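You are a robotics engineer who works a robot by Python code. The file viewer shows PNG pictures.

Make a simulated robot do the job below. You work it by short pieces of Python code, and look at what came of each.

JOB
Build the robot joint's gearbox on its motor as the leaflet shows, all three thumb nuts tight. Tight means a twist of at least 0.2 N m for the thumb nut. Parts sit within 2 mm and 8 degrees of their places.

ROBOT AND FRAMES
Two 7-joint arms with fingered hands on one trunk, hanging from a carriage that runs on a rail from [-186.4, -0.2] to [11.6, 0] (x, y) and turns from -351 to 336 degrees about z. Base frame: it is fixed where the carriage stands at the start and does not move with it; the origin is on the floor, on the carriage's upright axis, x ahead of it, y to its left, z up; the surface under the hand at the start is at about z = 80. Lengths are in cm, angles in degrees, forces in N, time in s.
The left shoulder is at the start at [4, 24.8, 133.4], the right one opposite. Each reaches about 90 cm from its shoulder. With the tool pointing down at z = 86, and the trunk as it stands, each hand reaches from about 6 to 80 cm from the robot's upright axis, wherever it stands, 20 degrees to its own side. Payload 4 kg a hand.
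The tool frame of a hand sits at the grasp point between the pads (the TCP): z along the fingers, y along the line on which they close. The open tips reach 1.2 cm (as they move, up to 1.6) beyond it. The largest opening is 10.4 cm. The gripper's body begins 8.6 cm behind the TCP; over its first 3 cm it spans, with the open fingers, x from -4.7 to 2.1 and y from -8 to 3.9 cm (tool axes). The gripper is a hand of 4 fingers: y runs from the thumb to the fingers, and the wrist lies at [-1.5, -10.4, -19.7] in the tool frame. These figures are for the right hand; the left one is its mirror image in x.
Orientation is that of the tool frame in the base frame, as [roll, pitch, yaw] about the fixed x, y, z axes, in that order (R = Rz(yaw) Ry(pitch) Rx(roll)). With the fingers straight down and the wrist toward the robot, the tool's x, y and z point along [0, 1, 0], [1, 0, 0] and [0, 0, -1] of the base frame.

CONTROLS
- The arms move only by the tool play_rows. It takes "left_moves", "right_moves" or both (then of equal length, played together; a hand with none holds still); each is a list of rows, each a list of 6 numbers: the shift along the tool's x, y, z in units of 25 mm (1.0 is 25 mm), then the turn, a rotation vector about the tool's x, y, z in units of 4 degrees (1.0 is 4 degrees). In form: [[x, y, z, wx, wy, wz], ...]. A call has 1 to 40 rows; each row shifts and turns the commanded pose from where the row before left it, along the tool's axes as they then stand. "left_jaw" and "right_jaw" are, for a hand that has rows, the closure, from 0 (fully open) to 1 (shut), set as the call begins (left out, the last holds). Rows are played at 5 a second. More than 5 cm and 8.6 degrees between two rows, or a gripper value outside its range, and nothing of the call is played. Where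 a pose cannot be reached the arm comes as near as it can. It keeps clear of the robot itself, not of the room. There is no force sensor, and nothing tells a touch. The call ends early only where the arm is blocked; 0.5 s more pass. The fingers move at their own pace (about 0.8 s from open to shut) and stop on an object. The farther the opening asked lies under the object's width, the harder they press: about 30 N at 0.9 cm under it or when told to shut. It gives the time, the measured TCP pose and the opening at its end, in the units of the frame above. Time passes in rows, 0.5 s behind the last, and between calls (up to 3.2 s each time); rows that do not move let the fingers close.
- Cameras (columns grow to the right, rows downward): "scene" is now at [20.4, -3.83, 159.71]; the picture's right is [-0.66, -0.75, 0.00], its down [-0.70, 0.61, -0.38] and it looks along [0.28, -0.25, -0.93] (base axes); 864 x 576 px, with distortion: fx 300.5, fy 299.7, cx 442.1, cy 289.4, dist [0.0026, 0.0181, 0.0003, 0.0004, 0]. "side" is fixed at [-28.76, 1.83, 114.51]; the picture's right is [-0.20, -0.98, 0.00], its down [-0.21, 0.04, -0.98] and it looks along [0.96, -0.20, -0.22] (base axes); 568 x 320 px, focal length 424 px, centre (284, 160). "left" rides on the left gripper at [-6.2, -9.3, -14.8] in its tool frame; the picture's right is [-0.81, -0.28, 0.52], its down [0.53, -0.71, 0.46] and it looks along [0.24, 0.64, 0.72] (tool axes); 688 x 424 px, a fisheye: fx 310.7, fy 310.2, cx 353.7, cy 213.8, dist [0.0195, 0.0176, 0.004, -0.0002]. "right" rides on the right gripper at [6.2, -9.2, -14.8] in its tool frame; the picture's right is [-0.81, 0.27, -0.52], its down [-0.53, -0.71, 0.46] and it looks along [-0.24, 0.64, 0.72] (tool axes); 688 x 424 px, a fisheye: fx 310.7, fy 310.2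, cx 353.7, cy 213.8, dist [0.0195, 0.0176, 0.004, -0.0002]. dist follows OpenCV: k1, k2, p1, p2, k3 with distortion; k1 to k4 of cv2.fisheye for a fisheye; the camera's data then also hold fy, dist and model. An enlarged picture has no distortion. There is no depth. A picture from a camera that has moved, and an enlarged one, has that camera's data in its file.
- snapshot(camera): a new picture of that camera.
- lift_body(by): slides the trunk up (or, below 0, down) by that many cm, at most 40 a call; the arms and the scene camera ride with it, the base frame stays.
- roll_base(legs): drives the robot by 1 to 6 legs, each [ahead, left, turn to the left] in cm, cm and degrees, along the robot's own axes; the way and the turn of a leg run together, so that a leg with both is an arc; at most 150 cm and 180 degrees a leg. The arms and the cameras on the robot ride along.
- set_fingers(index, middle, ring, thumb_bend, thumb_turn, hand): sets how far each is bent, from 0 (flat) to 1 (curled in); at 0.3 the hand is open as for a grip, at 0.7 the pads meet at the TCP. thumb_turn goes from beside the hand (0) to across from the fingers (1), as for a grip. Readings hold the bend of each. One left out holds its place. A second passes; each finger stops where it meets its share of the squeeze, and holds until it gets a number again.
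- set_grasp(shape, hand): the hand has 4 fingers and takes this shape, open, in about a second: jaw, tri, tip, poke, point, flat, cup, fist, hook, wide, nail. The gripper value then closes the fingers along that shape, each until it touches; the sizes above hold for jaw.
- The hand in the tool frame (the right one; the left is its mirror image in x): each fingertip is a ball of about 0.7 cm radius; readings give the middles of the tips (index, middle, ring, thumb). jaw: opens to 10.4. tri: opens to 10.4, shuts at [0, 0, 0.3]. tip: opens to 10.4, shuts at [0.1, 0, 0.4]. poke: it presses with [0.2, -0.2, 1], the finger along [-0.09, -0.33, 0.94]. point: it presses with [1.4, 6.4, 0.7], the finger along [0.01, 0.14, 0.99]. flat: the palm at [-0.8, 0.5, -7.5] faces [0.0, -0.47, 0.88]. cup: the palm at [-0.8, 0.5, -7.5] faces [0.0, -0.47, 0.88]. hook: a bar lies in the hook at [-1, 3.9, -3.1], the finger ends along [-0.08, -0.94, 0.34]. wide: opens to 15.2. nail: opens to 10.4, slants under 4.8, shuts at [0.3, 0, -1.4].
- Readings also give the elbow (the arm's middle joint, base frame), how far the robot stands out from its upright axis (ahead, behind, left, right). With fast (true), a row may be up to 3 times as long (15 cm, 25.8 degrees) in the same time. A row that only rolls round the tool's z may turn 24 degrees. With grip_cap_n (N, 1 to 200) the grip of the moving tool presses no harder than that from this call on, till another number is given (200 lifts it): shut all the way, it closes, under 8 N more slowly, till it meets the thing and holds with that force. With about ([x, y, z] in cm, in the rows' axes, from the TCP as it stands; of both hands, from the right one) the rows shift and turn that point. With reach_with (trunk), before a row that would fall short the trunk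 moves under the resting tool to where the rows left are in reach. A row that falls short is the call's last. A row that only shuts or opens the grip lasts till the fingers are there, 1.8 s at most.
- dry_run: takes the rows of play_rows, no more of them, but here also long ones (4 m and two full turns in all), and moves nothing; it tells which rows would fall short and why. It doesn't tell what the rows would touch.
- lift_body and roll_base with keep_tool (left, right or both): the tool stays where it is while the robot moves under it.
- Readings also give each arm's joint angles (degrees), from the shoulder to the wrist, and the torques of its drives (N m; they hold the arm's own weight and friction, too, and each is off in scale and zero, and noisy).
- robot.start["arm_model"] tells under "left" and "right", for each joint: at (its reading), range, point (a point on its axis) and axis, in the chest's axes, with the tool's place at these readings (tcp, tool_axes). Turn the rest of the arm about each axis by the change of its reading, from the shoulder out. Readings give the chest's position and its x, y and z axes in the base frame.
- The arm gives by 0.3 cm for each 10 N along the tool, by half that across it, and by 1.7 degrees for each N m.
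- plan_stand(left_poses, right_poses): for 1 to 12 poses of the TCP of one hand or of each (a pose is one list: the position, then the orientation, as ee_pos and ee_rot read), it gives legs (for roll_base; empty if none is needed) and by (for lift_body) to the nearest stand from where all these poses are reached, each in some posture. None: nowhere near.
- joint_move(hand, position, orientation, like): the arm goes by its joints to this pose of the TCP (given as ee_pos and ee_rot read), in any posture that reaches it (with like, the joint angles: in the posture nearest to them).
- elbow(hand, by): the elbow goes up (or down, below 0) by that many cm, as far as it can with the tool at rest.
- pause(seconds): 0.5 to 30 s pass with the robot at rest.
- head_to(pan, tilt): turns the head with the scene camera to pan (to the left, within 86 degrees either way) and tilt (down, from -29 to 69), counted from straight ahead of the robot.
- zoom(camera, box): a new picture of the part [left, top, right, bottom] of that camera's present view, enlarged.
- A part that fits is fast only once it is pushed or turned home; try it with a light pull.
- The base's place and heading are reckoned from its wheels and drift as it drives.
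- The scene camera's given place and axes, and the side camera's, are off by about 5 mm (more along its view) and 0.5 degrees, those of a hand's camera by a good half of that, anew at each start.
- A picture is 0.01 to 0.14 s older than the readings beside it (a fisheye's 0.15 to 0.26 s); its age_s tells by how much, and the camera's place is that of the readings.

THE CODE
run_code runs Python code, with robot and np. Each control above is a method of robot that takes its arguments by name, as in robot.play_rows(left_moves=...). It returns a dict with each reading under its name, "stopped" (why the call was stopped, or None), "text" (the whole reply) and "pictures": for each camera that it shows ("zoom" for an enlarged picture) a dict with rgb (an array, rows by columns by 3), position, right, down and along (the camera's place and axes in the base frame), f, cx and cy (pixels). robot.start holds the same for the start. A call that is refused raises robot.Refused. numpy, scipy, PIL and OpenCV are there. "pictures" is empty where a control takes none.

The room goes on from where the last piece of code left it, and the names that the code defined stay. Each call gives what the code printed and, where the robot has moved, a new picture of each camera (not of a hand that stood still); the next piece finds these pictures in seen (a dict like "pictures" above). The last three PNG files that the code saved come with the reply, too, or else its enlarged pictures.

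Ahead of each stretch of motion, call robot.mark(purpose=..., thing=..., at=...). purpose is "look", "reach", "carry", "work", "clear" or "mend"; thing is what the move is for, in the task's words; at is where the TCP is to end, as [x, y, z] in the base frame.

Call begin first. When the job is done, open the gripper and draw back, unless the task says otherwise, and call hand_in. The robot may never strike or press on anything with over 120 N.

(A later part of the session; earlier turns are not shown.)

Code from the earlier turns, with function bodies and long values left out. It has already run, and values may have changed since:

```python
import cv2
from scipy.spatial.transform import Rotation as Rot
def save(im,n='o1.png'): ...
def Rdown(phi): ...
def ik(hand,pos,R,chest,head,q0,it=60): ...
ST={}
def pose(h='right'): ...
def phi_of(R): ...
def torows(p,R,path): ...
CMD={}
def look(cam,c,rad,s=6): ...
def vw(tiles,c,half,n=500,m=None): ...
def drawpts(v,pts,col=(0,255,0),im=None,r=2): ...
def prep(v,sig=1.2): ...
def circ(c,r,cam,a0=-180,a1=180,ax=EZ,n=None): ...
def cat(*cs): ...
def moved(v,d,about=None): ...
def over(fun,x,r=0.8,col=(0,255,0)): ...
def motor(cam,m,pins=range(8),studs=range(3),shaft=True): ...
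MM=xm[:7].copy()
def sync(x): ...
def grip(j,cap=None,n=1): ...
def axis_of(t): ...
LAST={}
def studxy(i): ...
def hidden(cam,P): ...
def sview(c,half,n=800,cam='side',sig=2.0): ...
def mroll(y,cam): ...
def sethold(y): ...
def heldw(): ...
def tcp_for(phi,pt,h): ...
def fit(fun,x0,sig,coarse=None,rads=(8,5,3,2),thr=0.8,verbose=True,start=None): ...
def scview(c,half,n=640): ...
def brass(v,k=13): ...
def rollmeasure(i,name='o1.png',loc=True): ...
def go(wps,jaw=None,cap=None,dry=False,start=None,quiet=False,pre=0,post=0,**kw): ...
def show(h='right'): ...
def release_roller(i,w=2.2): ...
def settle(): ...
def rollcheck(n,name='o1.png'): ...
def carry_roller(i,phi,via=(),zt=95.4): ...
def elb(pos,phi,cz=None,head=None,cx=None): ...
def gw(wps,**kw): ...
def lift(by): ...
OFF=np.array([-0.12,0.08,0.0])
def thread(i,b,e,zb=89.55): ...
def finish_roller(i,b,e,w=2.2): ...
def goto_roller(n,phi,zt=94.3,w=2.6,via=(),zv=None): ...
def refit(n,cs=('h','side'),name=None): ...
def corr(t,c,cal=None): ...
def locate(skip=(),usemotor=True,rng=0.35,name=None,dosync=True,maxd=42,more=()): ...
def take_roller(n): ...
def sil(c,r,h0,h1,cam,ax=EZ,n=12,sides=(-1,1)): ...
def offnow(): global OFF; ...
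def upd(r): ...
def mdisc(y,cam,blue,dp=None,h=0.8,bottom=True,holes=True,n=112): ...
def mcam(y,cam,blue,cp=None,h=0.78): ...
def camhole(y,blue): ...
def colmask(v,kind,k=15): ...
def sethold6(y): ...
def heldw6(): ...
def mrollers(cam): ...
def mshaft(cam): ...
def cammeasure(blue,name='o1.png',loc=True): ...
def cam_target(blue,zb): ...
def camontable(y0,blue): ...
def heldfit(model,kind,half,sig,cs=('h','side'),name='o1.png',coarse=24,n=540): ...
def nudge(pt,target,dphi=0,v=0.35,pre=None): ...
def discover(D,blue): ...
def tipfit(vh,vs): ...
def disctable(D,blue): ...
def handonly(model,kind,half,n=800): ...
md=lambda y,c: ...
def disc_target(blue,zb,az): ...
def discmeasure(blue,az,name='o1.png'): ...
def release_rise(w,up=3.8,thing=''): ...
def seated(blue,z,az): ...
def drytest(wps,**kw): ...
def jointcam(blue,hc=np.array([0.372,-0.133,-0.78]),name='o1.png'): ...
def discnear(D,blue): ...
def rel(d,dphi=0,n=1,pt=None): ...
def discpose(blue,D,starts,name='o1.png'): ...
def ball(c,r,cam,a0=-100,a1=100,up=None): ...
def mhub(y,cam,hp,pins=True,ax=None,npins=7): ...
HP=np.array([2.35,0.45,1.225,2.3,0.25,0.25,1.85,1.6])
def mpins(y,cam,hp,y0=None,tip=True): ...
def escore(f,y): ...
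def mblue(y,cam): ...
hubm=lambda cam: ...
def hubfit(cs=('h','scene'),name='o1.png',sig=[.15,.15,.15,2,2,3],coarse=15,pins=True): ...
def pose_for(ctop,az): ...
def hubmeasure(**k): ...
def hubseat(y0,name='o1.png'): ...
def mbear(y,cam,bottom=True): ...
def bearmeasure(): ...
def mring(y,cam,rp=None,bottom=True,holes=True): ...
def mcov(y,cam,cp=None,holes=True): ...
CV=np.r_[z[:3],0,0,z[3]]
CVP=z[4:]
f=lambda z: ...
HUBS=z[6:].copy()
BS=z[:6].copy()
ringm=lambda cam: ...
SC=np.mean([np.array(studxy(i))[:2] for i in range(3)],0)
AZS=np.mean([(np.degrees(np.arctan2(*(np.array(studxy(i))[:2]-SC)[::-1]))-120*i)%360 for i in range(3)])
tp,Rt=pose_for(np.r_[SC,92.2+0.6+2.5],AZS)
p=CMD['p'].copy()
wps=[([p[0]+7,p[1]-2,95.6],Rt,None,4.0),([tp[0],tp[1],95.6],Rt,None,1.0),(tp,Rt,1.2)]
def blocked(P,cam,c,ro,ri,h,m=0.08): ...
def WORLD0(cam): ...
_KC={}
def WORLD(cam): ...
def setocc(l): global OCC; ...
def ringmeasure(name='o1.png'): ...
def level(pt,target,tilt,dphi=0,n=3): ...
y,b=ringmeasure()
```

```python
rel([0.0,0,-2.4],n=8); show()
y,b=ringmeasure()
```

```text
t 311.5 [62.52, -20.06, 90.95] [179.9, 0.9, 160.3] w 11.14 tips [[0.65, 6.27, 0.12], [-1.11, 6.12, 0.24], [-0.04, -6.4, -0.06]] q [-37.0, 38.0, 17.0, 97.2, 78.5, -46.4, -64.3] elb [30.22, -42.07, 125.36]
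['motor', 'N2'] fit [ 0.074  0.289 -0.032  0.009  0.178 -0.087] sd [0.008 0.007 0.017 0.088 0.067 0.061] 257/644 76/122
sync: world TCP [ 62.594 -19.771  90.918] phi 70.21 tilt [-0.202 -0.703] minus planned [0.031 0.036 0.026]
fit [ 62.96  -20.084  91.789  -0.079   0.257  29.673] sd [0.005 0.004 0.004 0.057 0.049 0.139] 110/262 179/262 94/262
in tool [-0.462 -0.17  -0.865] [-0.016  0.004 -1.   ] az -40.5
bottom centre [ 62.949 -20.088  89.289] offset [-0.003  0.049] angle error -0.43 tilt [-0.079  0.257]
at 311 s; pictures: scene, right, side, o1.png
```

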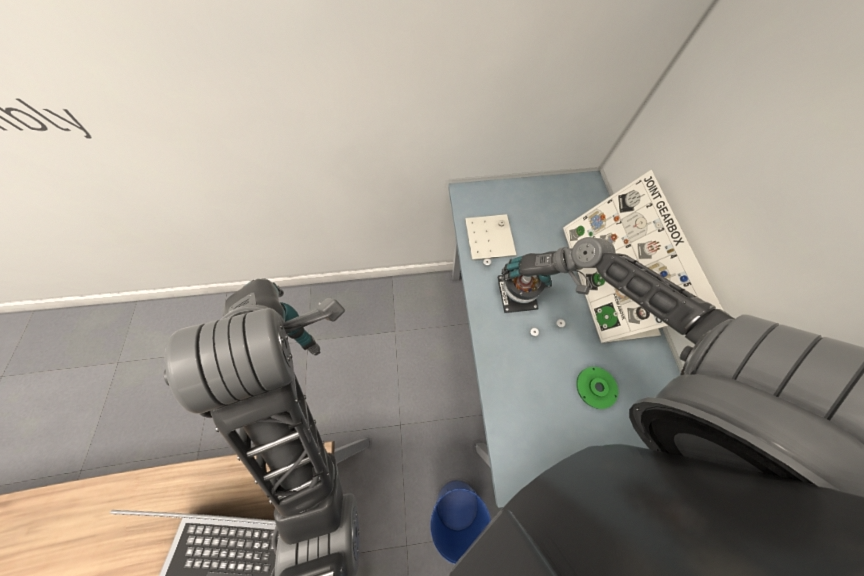

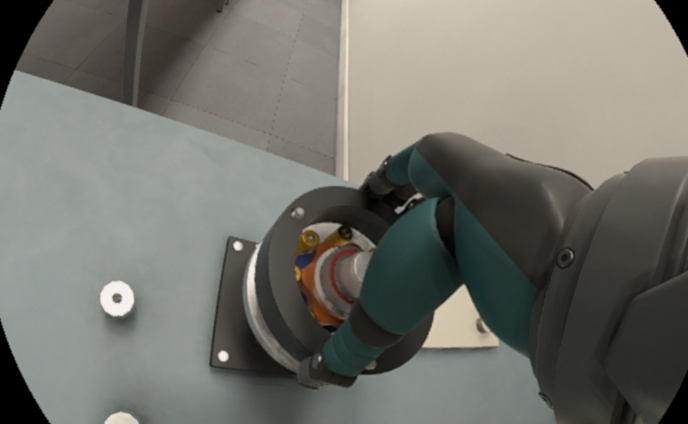

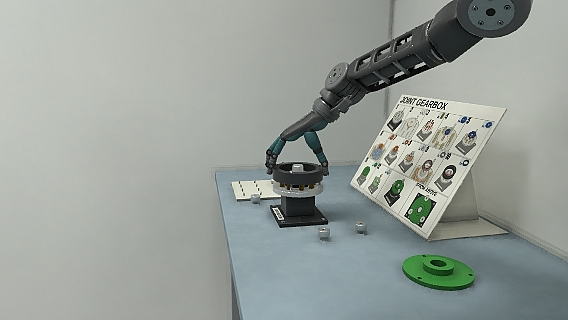

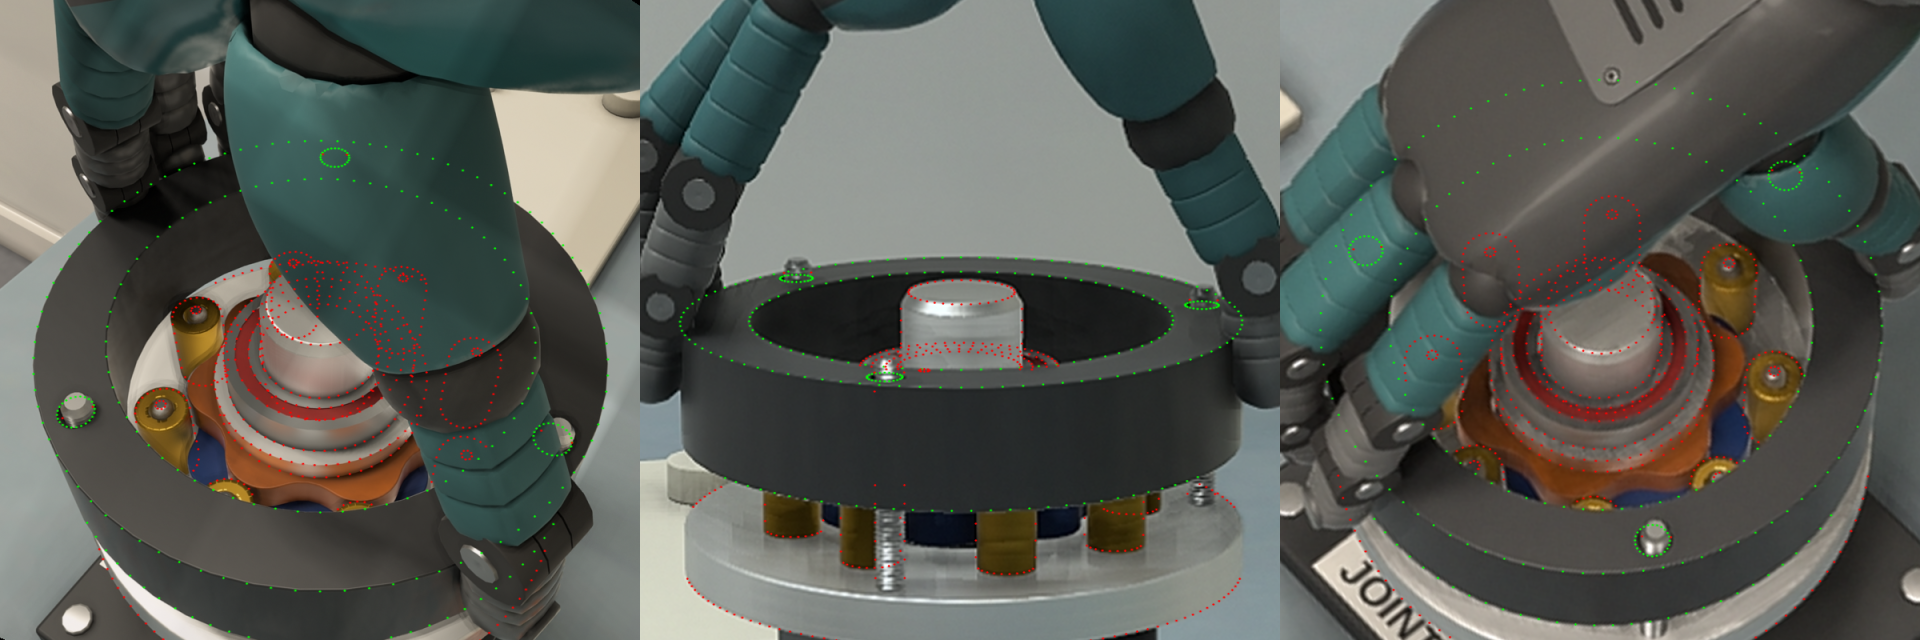

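```python
rel([0.0,-0.04,-1.78],dphi=0.3,n=6,pt=b); show()
y,b=ringmeasure()
```

```text
t 313.4 [62.46, -20.23, 89.19] [179.8, 0.9, 160.8] w 11.14 tips [[0.67, 6.1, 0.09], [-1.11, 6.12, 0.24], [-0.04, -6.4, -0.06]] q [-34.8, 37.2, 15.1, 93.6, 79.5, -45.9, -67.7] elb [30.75, -41.57, 124.41]
['motor', 'N2'] fit [ 0.126  0.408 -0.029  0.008  0.154 -0.15 ] sd [0.006 0.006 0.014 0.088 0.06  0.06 ] 267/694 78/122
sync: world TCP [ 62.586 -19.822  89.161] phi 70.65 tilt [-0.101 -0.761] minus planned [-0.006 -0.01   0.023]
fit [ 62.959 -20.121  90.005  -0.037  -0.021  29.699] sd [0.005 0.004 0.004 0.06  0.054 0.139] 116/262 153/262 95/262
in tool [-0.462 -0.156 -0.838] [-0.013  0.003 -1.   ] az -41.0
bottom centre [ 62.96  -20.123  87.505] offset [0.008 0.014] angle error -0.41 tilt [-0.037 -0.021]
at 313 s; pictures: scene, right, side, o1.png
```

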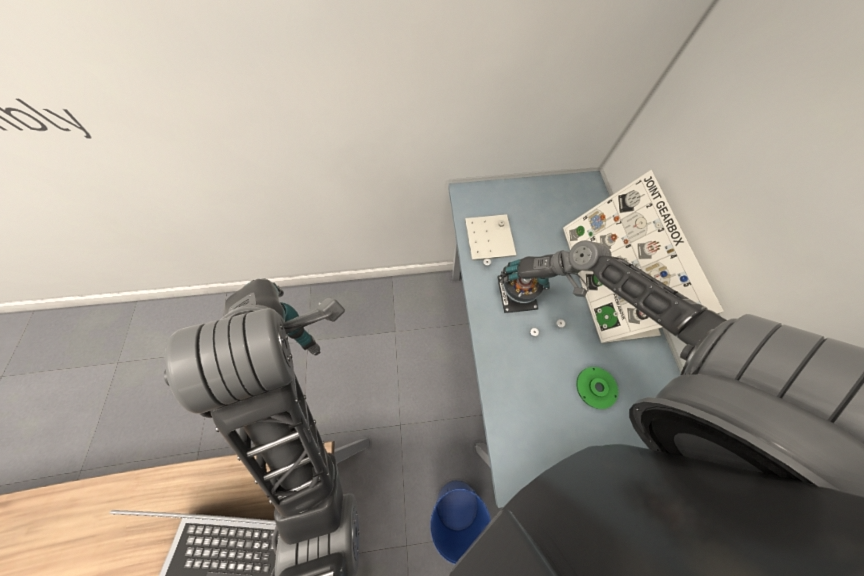

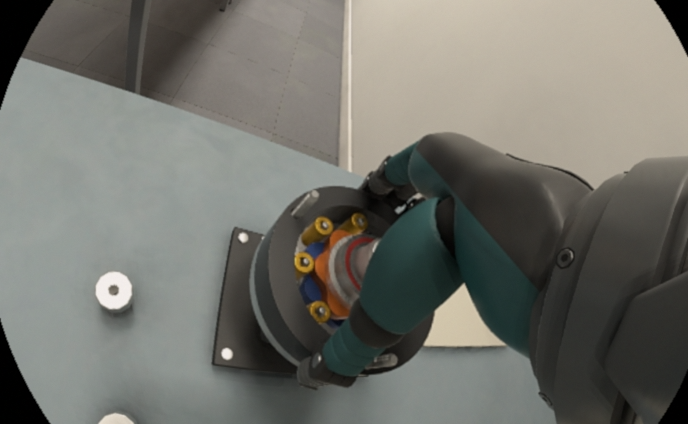

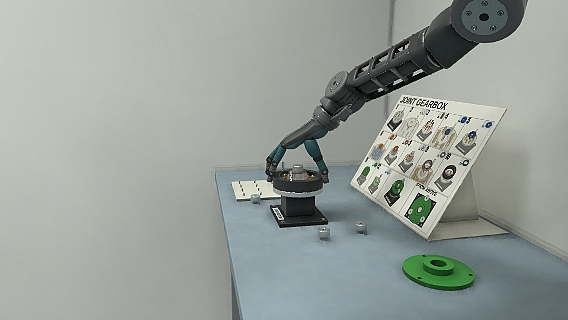

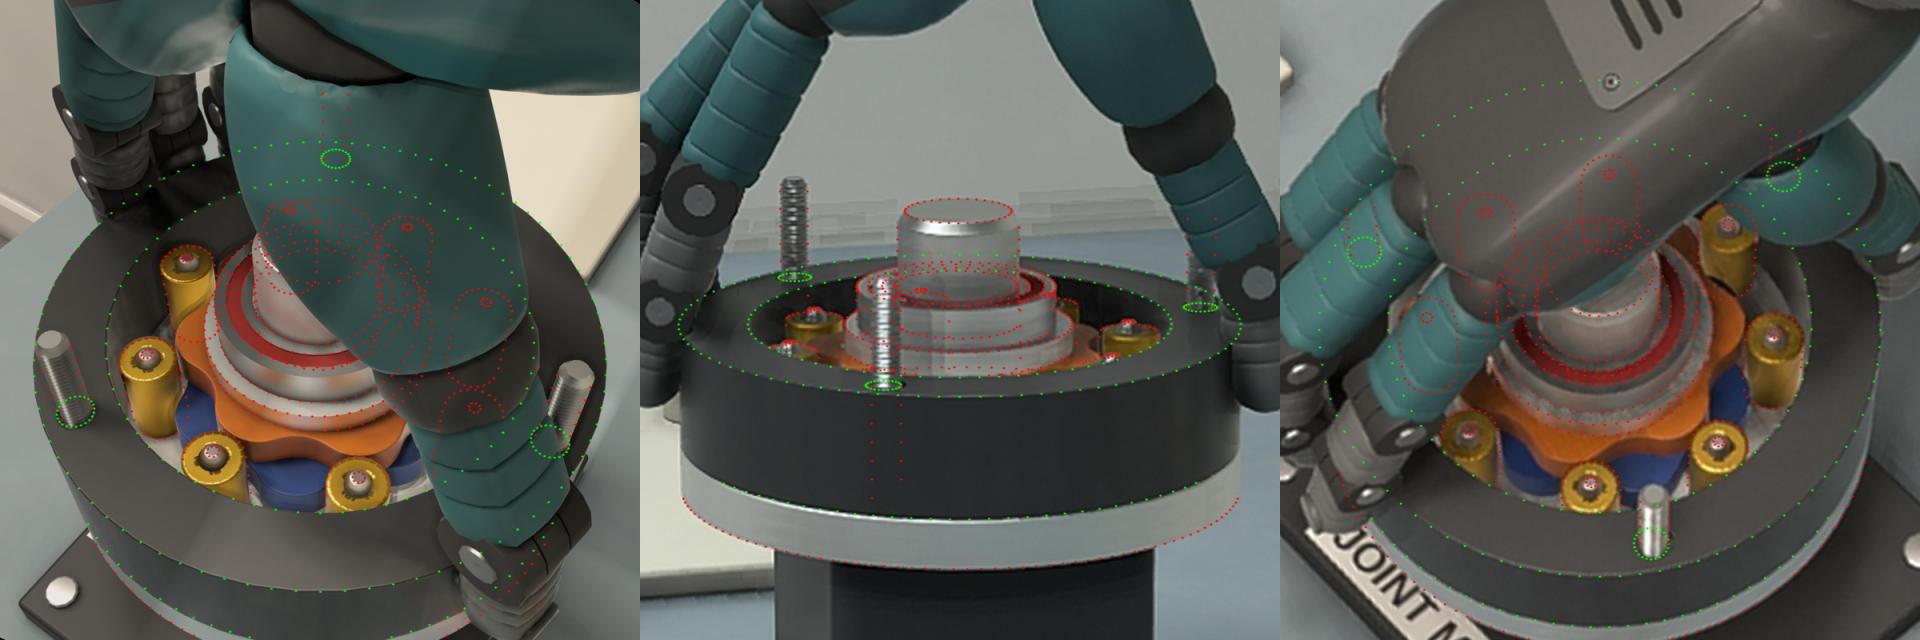

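```python
RGS=np.r_[y[:2],90.0,0,0,y[5]]; setocc([(RGS[:3],5.8,4.37,2.5)])
def WORLD0(cam): return cat(motor(cam,MM,pins=[]),mrollers(cam),mhub(HUBS,cam,HP),mbear(BS,cam))
_WB=WORLD
def WORLD(cam): return cat(_WB(cam),mring(RGS,cam,holes=False,bottom=False))
p=CMD['p'].copy(); R0=CMD['R']
robot.mark(purpose='clear',thing='housing ring',at=list(map(float,p+[0,0,4.8])))
zs=[0.01,0.05,0.3,0.9,2.0,3.4,4.8]
upd(robot.play_rows(right_moves=torows(p,R0,[(p+[0,0,z],R0) for z in zs]),right_jaw=0.1)); CMD['p']=p+[0,0,4.8]
ph=45.; Rr=Rdown(ph); GC=np.array([0.1,-0.02,0]); tpC=np.r_[CV[:2],82.05]-Rr@GC
wps=[([tpC[0]+6,tpC[1]+3,94.5],ph+5,None,6),([tpC[0],tpC[1],85.0],ph,None)]
drytest(wps)
q,e=ik('right',tpC,Rr,np.array(ST['chest position']),34.9,ST['right_joint angles'],200); print(q,e)
```

```text
6 every row is in reach

[ -61.968   -2.879   35.914   87.729  104.349  -43.606 -113.946] 0
at 316 s; pictures: scene, right, side
```

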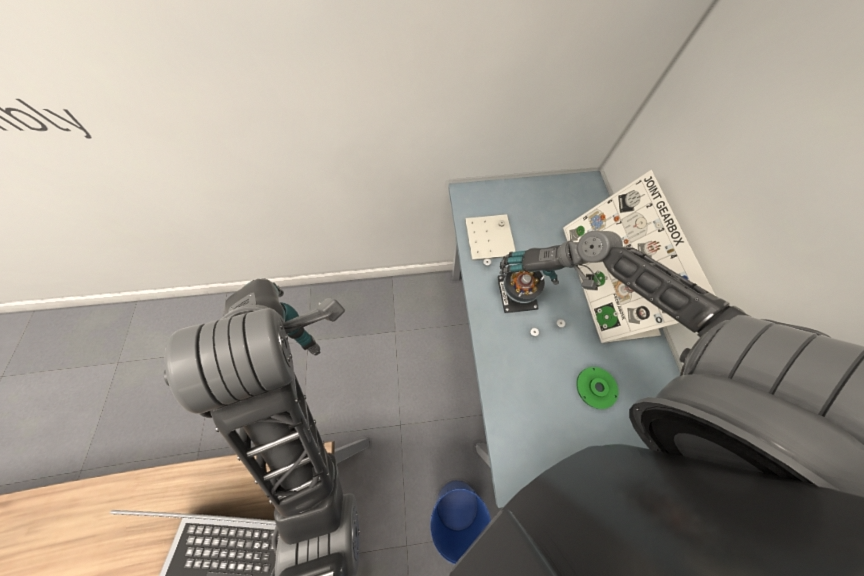

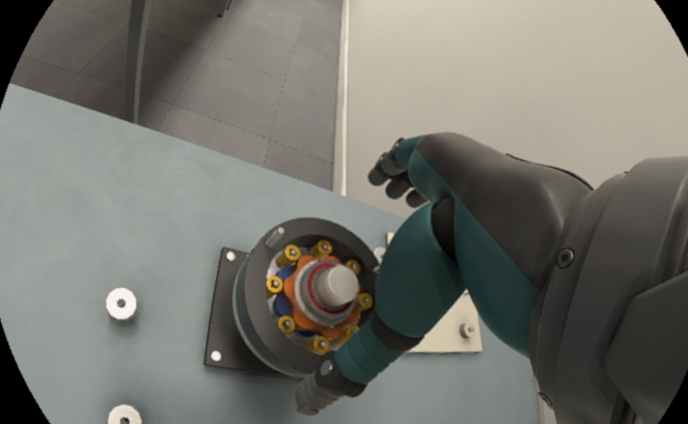

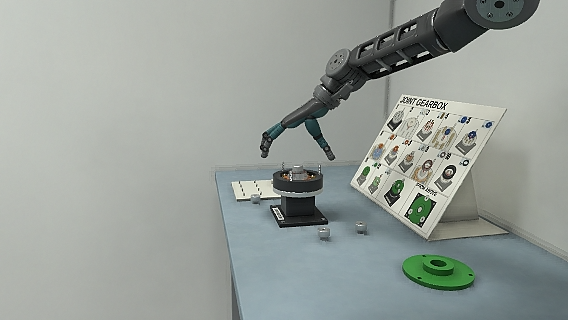

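```python
settle(); locate()
robot.mark(purpose='reach',thing='green cover',at=list(map(float,tpC)))
gw(wps)
upd(robot.set_grasp(shape='tri',hand='right')); show()
covm=lambda cam:mcov(CV,cam)
def covtable(CV,name='o1.png'):
    p,R=pose(); x0=np.r_[0.5*(CMD['p']-p)+0.5*OFF,0,0,0]
    vh=colmask(prep(vw(look('right',CV[:3],7),CV[:3],6.6,800)),'green'); vs=colmask(sview(CV[:3],6.6,800),'green')
    f=lambda y:[(moved(vh,y[3:],p),mcov([y[0],y[1],CV[2],0,0,y[2]],vh['position'])),(vs,mcov([y[0],y[1],CV[2],0,0,y[2]],vs['position']))]
    y=fit(f,np.r_[CV[0],CV[1],CV[5],x0],[.05,.05,1,.15,.15,.15,.15,.15,.15],coarse=24,rads=(8,6,5,4,3,2)); LAST.update(x=y[3:],p=p); sync(y[3:])
    D=np.array([y[0],y[1],CV[2],0,0,y[2]]); print('cover',D,'in tool',CMD['R'].T@(D[:3]-CMD['p'])); 
    if name: save(np.hstack(over(f,y)),name)
    return D
CV=covtable(CV)
```

```text
['motor', 'N2'] fit [ 0.225  0.37   0.063  0.094  0.077 -0.072] sd [0.008 0.007 0.012 0.076 0.051 0.052] 515/860 78/122
sync: world TCP [ 62.655 -19.89   93.833] phi 70.73 tilt [-0.015 -0.839] minus planned [ 0.068 -0.067 -0.128]
13 rows 3.1s; target [ 31.161 -37.249  85.   ] read+OFF err [-0.054 -0.148 -0.21 ]
 t 319.7 [31.01, -37.54, 84.85] [179.7, 0.1, 135.1] w 13.75 tips [[0.62, 7.41, -0.74], [-1.19, 7.52, -0.69], [0.0, -7.64, -0.8]] q [-65.7, -4.1, 36.9, 93.0, 104.1, -44.5, -111.7] elb [5.12, -34.02, 131.35]
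 t 320.6 [31.02, -37.55, 84.88] [179.8, 0.1, 135.1] w 10.05 tips [[0.9, 5.83, 0.09], [-0.95, 6.01, 0.44], [0.1, -6.02, 0.1]] q [-65.7, -4.1, 36.9, 93.1, 104.0, -44.5, -111.6] elb [5.12, -34.02, 131.35]
fit [ 31.077 -37.173  -4.128  -0.065   0.104   0.055   0.007  -0.022   0.001] sd [0.006 0.005 0.11  0.012 0.011 0.02 ] 176/286 276/286
sync: world TCP [ 30.955 -37.446  84.935] phi 45.10 tilt [ 0.078 -0.234] minus planned [-0.206 -0.198 -0.065]
cover [ 31.077 -37.173  80.813   0.      0.     -4.128] in tool [0.115 0.264 4.123]
at 321 s; pictures: scene, right, side, o1.png
```

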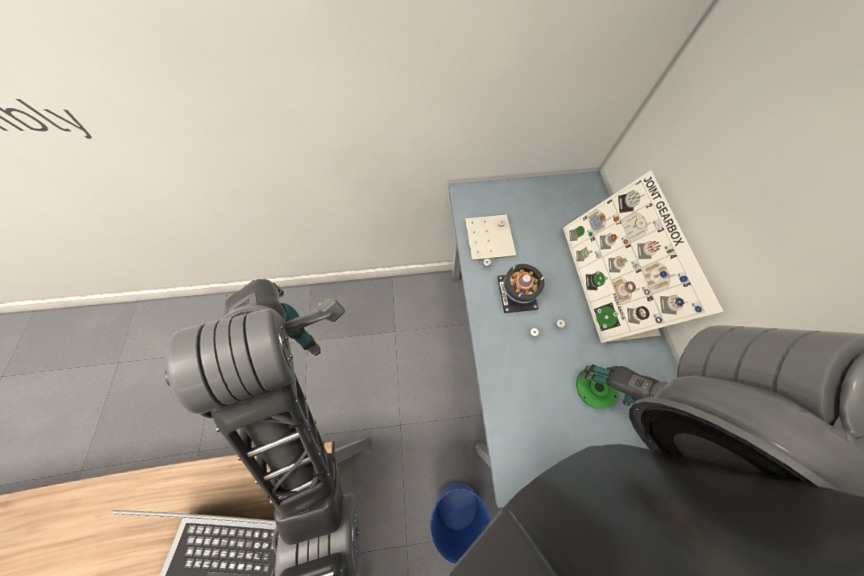

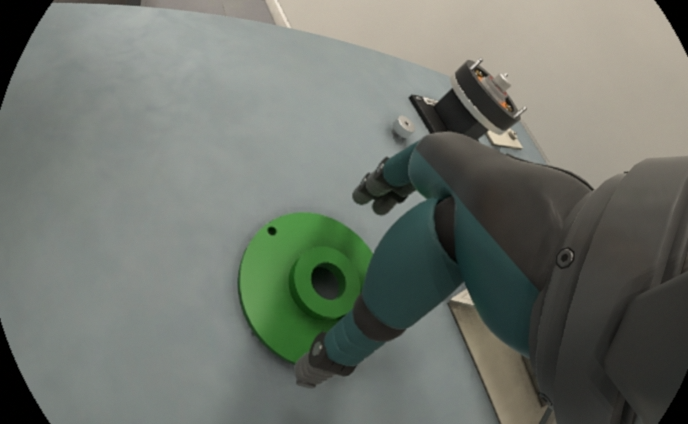

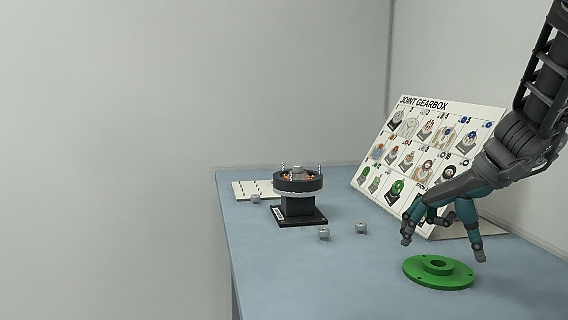

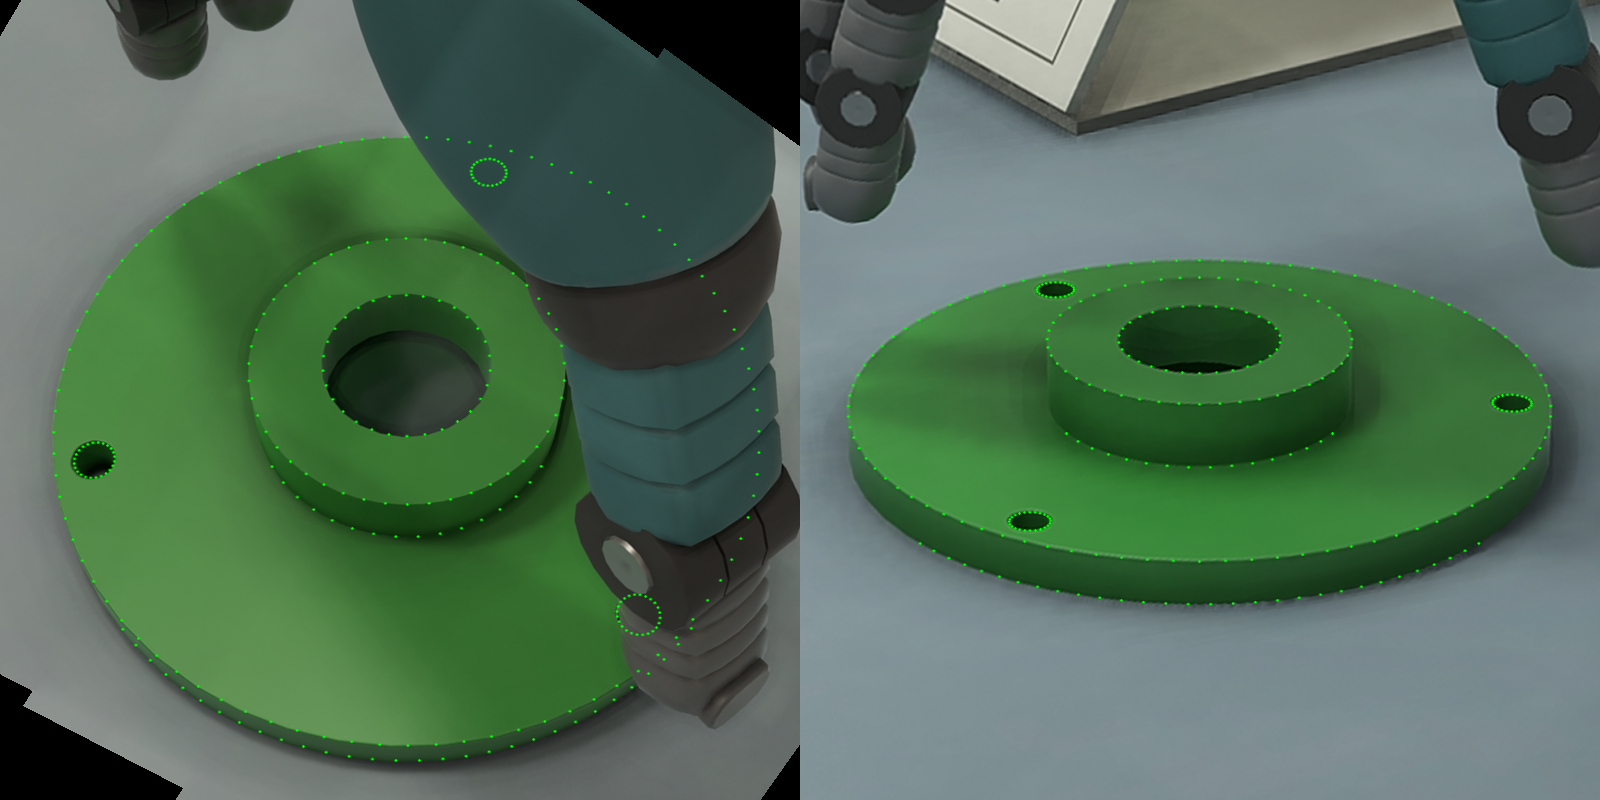

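```python
tpC=np.r_[CV[:2],82.15]-Rr@GC
gw([(tpC+[0,0,1.4],ph,1.0,0.6),(tpC,ph,0.7)],jaw=1-6.1/10.4,cap=11); settle()
CV=covtable(CV,None)
v=sview(CV[:3]+[0,0,1.5],5,1000); save(v['rgb'],'o2.png'); show()
```

```text
4 rows 1.4s; target [ 31.162 -37.229  82.15 ] read+OFF err [ 0.405 -0.018 -0.06 ]
 t 322.0 [31.47, -37.39, 82.15] [179.7, 0.1, 135.1] w 6.23 tips [[0.91, 3.68, 0.41], [-0.94, 3.67, 0.4], [0.01, -3.72, 0.29]] q [-62.8, -1.1, 34.2, 87.3, 107.2, -42.1, -115.1] elb [6.46, -35.25, 129.77]
fit [ 31.079 -37.172  -4.134  -0.111   0.212  -0.023   0.012  -0.027  -0.003] sd [0.006 0.005 0.106 0.01  0.008 0.015] 174/286 267/286
sync: world TCP [ 31.349 -37.188  82.137] phi 45.10 tilt [ 0.083 -0.239] minus planned [ 0.187  0.041 -0.013]
cover [ 31.079 -37.172  80.813   0.      0.     -4.134] in tool [ 0.205 -0.185  1.323]
 t 322.5 [31.46, -37.4, 82.16] [179.8, 0.1, 135.1] w 6.25 tips [[0.92, 3.79, 0.44], [-0.96, 3.82, 0.39], [0.01, -3.72, 0.29]] q [-62.8, -1.1, 34.1, 87.4, 107.2, -42.1, -115.1] elb [6.81, -34.7, 129.73]
at 322 s; pictures: scene, right, side, o2.png
```

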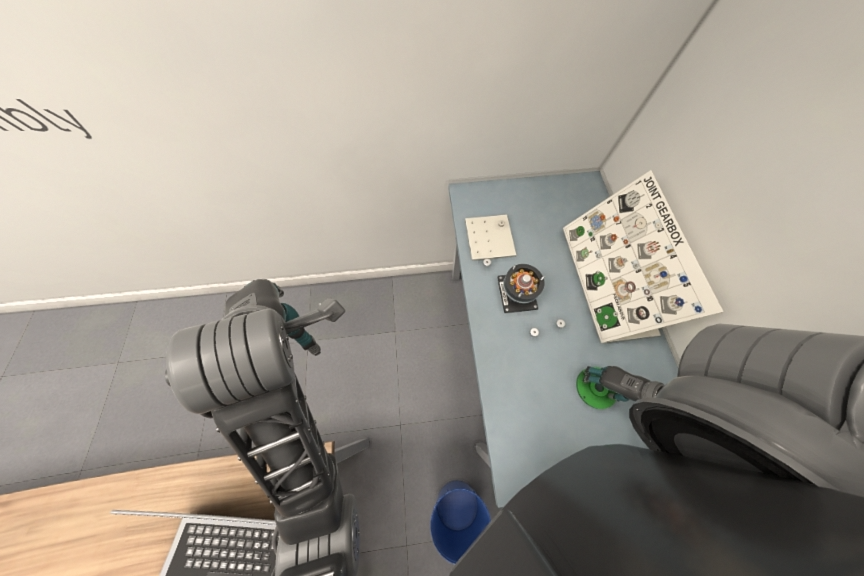

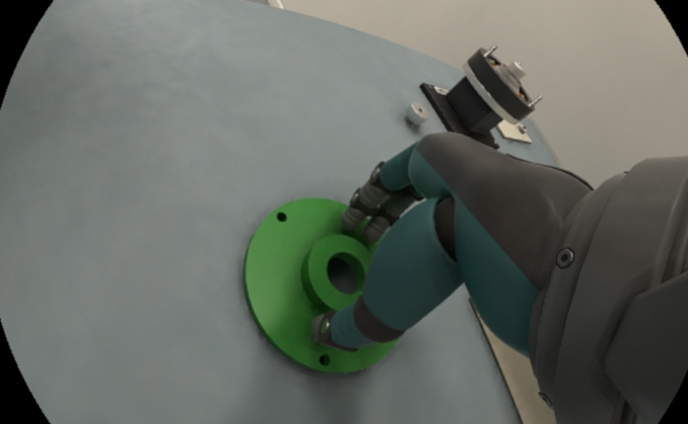

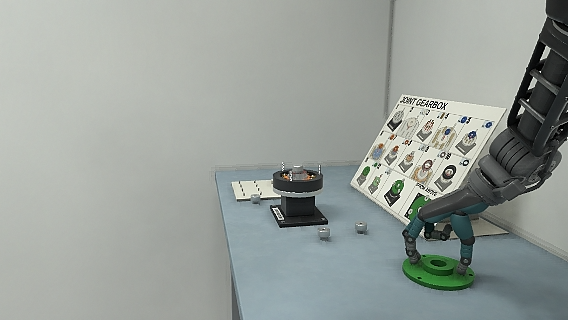

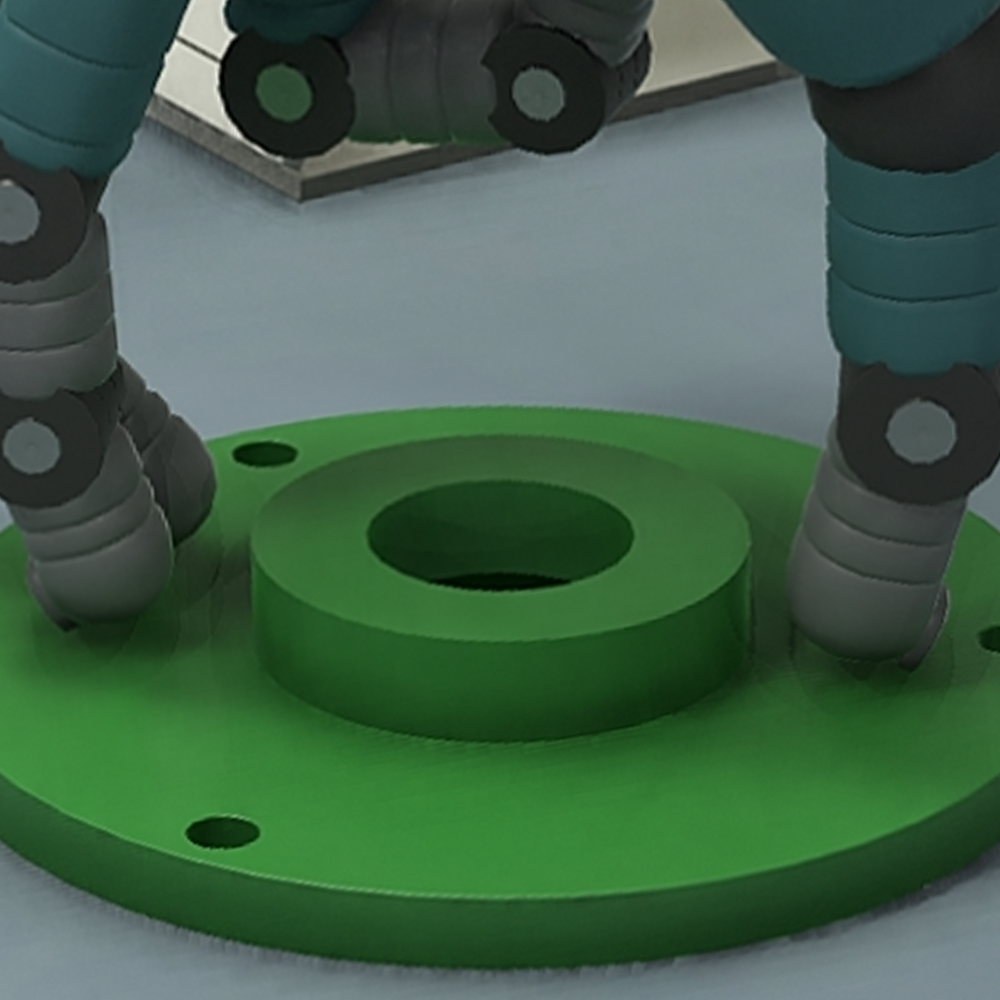

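```python
grip(1,11); print(ST['right_fingertips']); sethold6(CV)
up=CMD['p']+[0,0,1.6]
robot.mark(purpose='carry',thing='green cover',at=list(map(float,up)))
gw([(up,None,0.8)]); settle()
LAST.update(x=np.r_[CMD['p']-pose()[0],np.degrees(Rot.from_matrix(CMD['R']@pose()[1].T).as_rotvec())],p=pose()[0])
y=heldfit(mcov,'green',6.6,[.2,.2,.2,3,3,3],n=800,coarse=24)
```

```text
t 324.0 [31.45, -37.38, 82.13] [179.7, 0.1, 135.1] w 4.28 tips [[0.85, 2.68, 0.37], [-0.9, 2.65, 0.41], [0.08, -3.04, 0.38]] q [-62.7, -1.2, 34.2, 87.3, 107.3, -42.1, -115.2] elb [6.69, -34.64, 129.58]
[[0.85, 2.68, 0.37], [-0.9, 2.65, 0.41], [-2.5, -0.74, -5.99], [0.08, -3.04, 0.38]]
in tool [ 0.205 -0.185  1.323] [-0.002  0.004 -1.   ] az -49.2
3 rows 1.0s; target [ 31.349 -37.188  83.737] read+OFF err [ 0.088 -0.039 -0.157]
 t 325.0 [31.34, -37.37, 83.64] [179.8, 0.1, 135.1] w 4.17 tips [[0.85, 2.68, 0.37], [-0.9, 2.65, 0.41], [0.08, -3.04, 0.38]] q [-65.4, -1.8, 34.3, 91.2, 106.6, -41.9, -113.0] elb [5.74, -35.26, 131.07]
fit [ 31.111 -37.191  82.335  -0.897  -0.327  -3.967] sd [0.006 0.005 0.005 0.065 0.072 0.118] 126/286 228/286
in tool [ 0.169 -0.176  1.401] [ 0.013  0.011 -1.   ] az -49.1
at 326 s; pictures: scene, right, side, o1.png
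```

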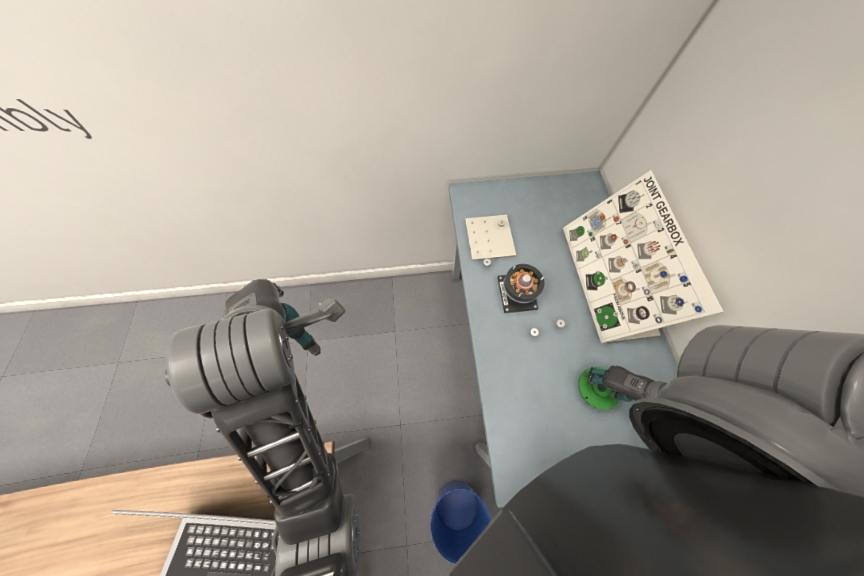

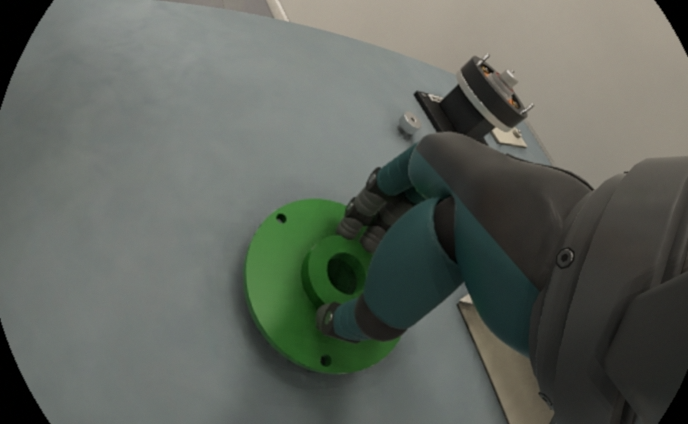

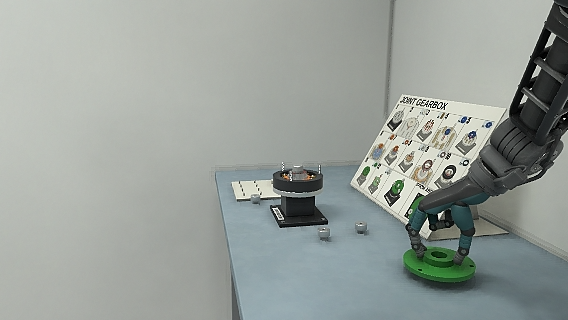

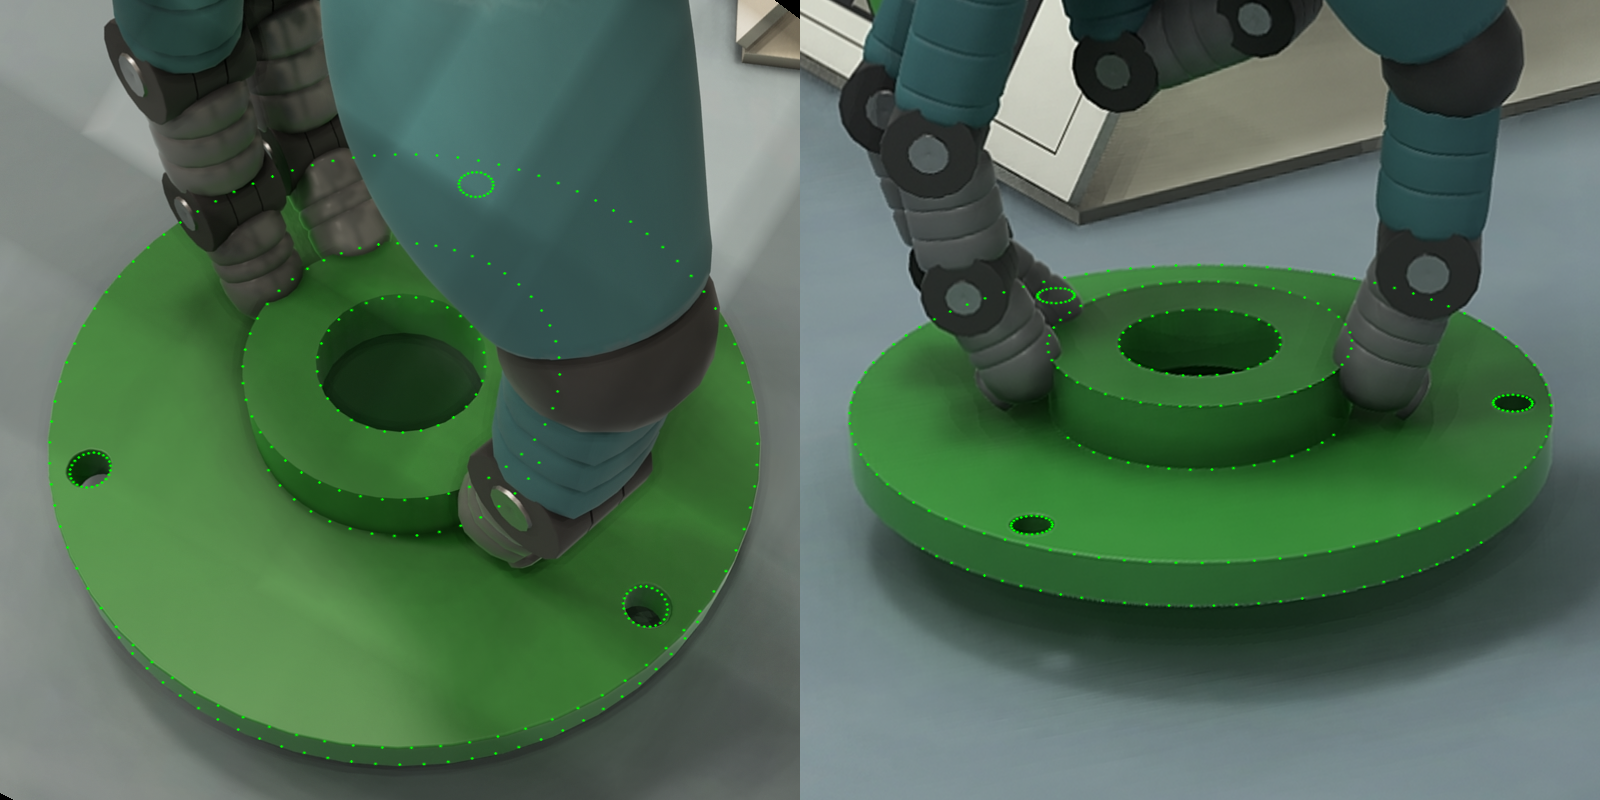

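```python
CVP[6]=0.35; CVP[1]=0.78
def WORLD(cam):
    A=WORLD0(cam); B=cat(mring(RGS,cam,holes=False,bottom=False),circ(RGS[:3]-[0,0,2.5],5.8,cam,-50,50,n=40)); P,T=cat(A,B); nA=len(A[0])
    k=[kk for kk,(c0,_) in _KC.items() if np.linalg.norm(c0-cam)<2.5]
    if not k:
        keep=np.ones(len(P),bool); keep[:nA]&=~blocked(P[:nA],cam,RGS[:3],5.72,4.37,2.5,m=0.03)
        for o in OCC: keep&=~blocked(P,cam,*o)
        _KC[len(_KC)]=(np.array(cam),keep); k=[len(_KC)-1]
    keep=_KC[k[0]][1]; return P[keep],T[keep]
def covmeasure(name='o1.png'):
    setocc([(heldw6()[:3],5.8,-1,0.8)]); locate()
    y=heldfit(mcov,'green',6.6,[.15,.15,.15,1.5,1.5,2],cs=('h','side','scene'),n=800,name=None,coarse=18); ims=LAST['ims']; b=y[:3]-0.8*axis_of(y[3:5])
    for v,im in zip(LAST['Vs'],ims): drawpts(v,WORLD(v['position'])[0],(255,0,0),im,0.8)
    save(np.hstack([cv2.resize(i,(640,640),interpolation=cv2.INTER_AREA) for i in ims]),name); print('bottom centre',b,'offset',b[:2]-SC,'angle error %.2f'%(y[5]-AZS),'tilt',y[3:5]); return y,b
tp,Rt=pose_for(np.r_[SC,92.2+0.5+0.8],AZS); p=CMD['p'].copy(); print(tp,phi_of(Rt))
robot.mark(purpose='carry',thing='green cover',at=list(map(float,tp-[0,0,2.7])))
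wps=[([p[0]+12,p[1]+7,95.9],Rdown(62),None,5.0),([tp[0],tp[1],95.9],Rt,None,1.0),(tp,Rt,1.2)]
gw(wps,v=4,a=1.3); settle()
y,b=covmeasure()
```

```text
[ 63.166 -20.014  94.901] 79.16472795575342
14 rows 3.2s; target [ 63.166 -20.014  94.901] read+OFF err [ 0.181  0.06  -0.255]
 t 328.7 [63.2, -20.19, 94.71] [179.4, -1.2, 169.1] w 4.17 tips [[0.85, 2.68, 0.37], [-0.9, 2.65, 0.41], [0.08, -3.04, 0.38]] q [-30.9, 31.8, 25.6, 98.0, 75.9, -66.1, -71.6] elb [29.94, -39.66, 122.28]
['motor', 'N2', 'N3'] fit [ 0.127  0.386 -0.048  0.052  0.212 -0.116] sd [0.017 0.012 0.038 0.072 0.092 0.041] 117/122 87/122 98/122
sync: world TCP [ 63.327 -19.824  94.682] phi 78.97 tilt [0.753 1.196] minus planned [ 0.16   0.19  -0.219]
fit [ 63.081 -19.972  93.354  -0.143   0.55   29.997] sd [0.004 0.004 0.004 0.062 0.065 0.094] 148/286 178/286 154/286
in tool [ 0.182 -0.204  1.331] [ 0.014  0.013 -1.   ] az -49.0
bottom centre [ 63.073 -19.974  92.554] offset [0.121 0.163] angle error -0.11 tilt [-0.143  0.55 ]
at 329 s; pictures: scene, right, side, o1.png
```

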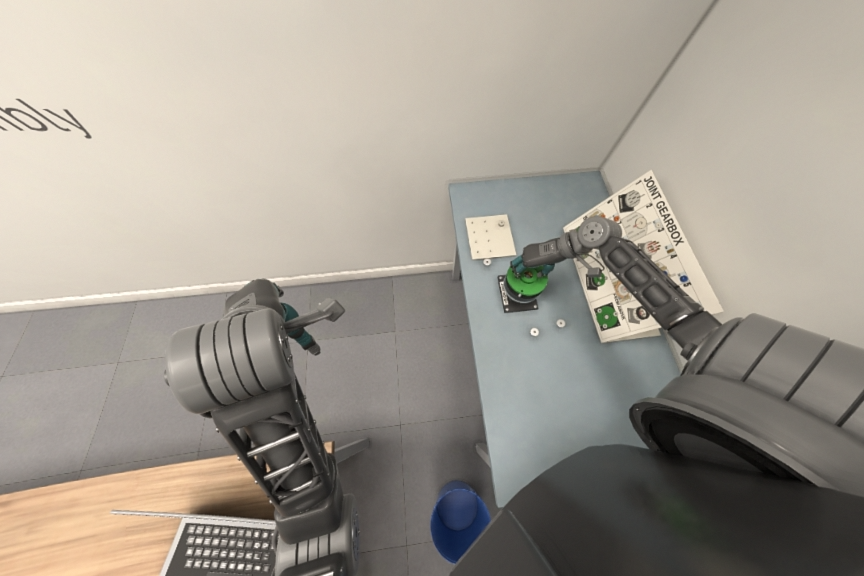

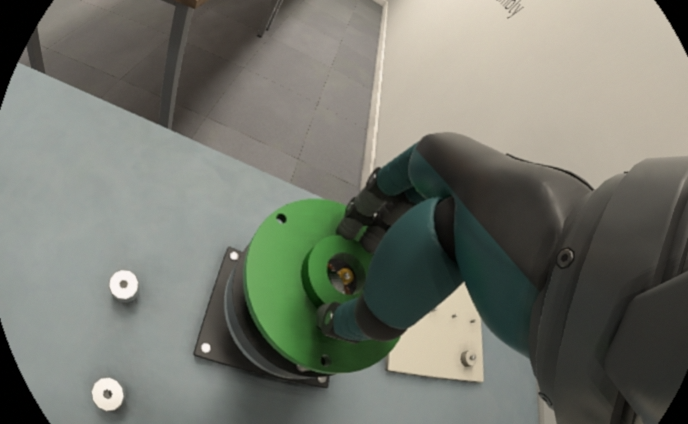

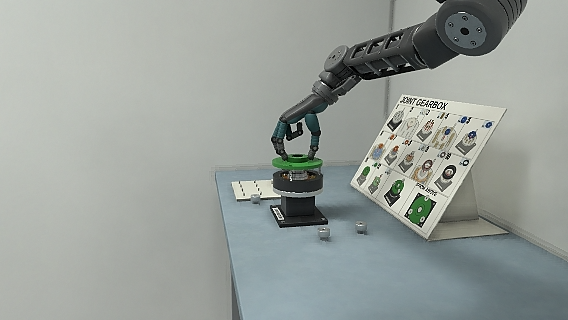

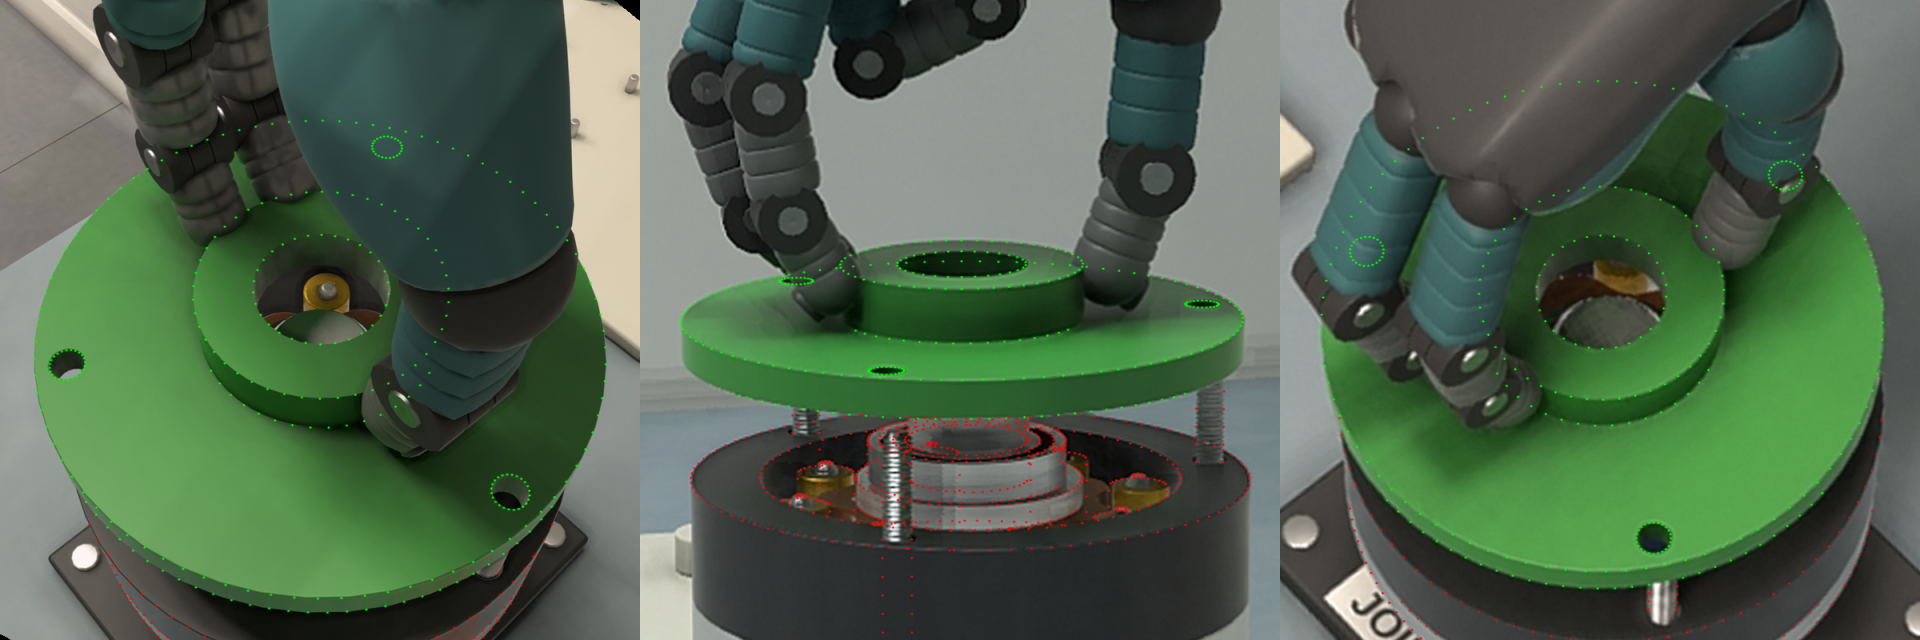

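```python
level(b,[b[0]-0.10,b[1]-0.13,92.36],y[3:5]*0.8,0.1,n=3)
y,b=covmeasure()
```

```text
['motor', 'N2', 'N3'] fit [ 0.203  0.335 -0.01   0.009  0.234 -0.034] sd [0.017 0.012 0.038 0.074 0.095 0.042] 118/122 91/122 94/122
sync: world TCP [ 63.223 -20.025  94.49 ] phi 78.96 tilt [0.694 0.61 ] minus planned [ 0.013 -0.068 -0.   ]
fit [ 63.006 -20.172  93.133  -0.168   0.014  29.932] sd [0.004 0.004 0.004 0.062 0.064 0.092] 139/286 194/286 141/286
in tool [ 0.168 -0.199  1.357] [ 0.013  0.013 -1.   ] az -49.0
bottom centre [ 63.005 -20.175  92.333] offset [ 0.054 -0.038] angle error -0.17 tilt [-0.168  0.014]
at 331 s; pictures: scene, side, o1.png
```

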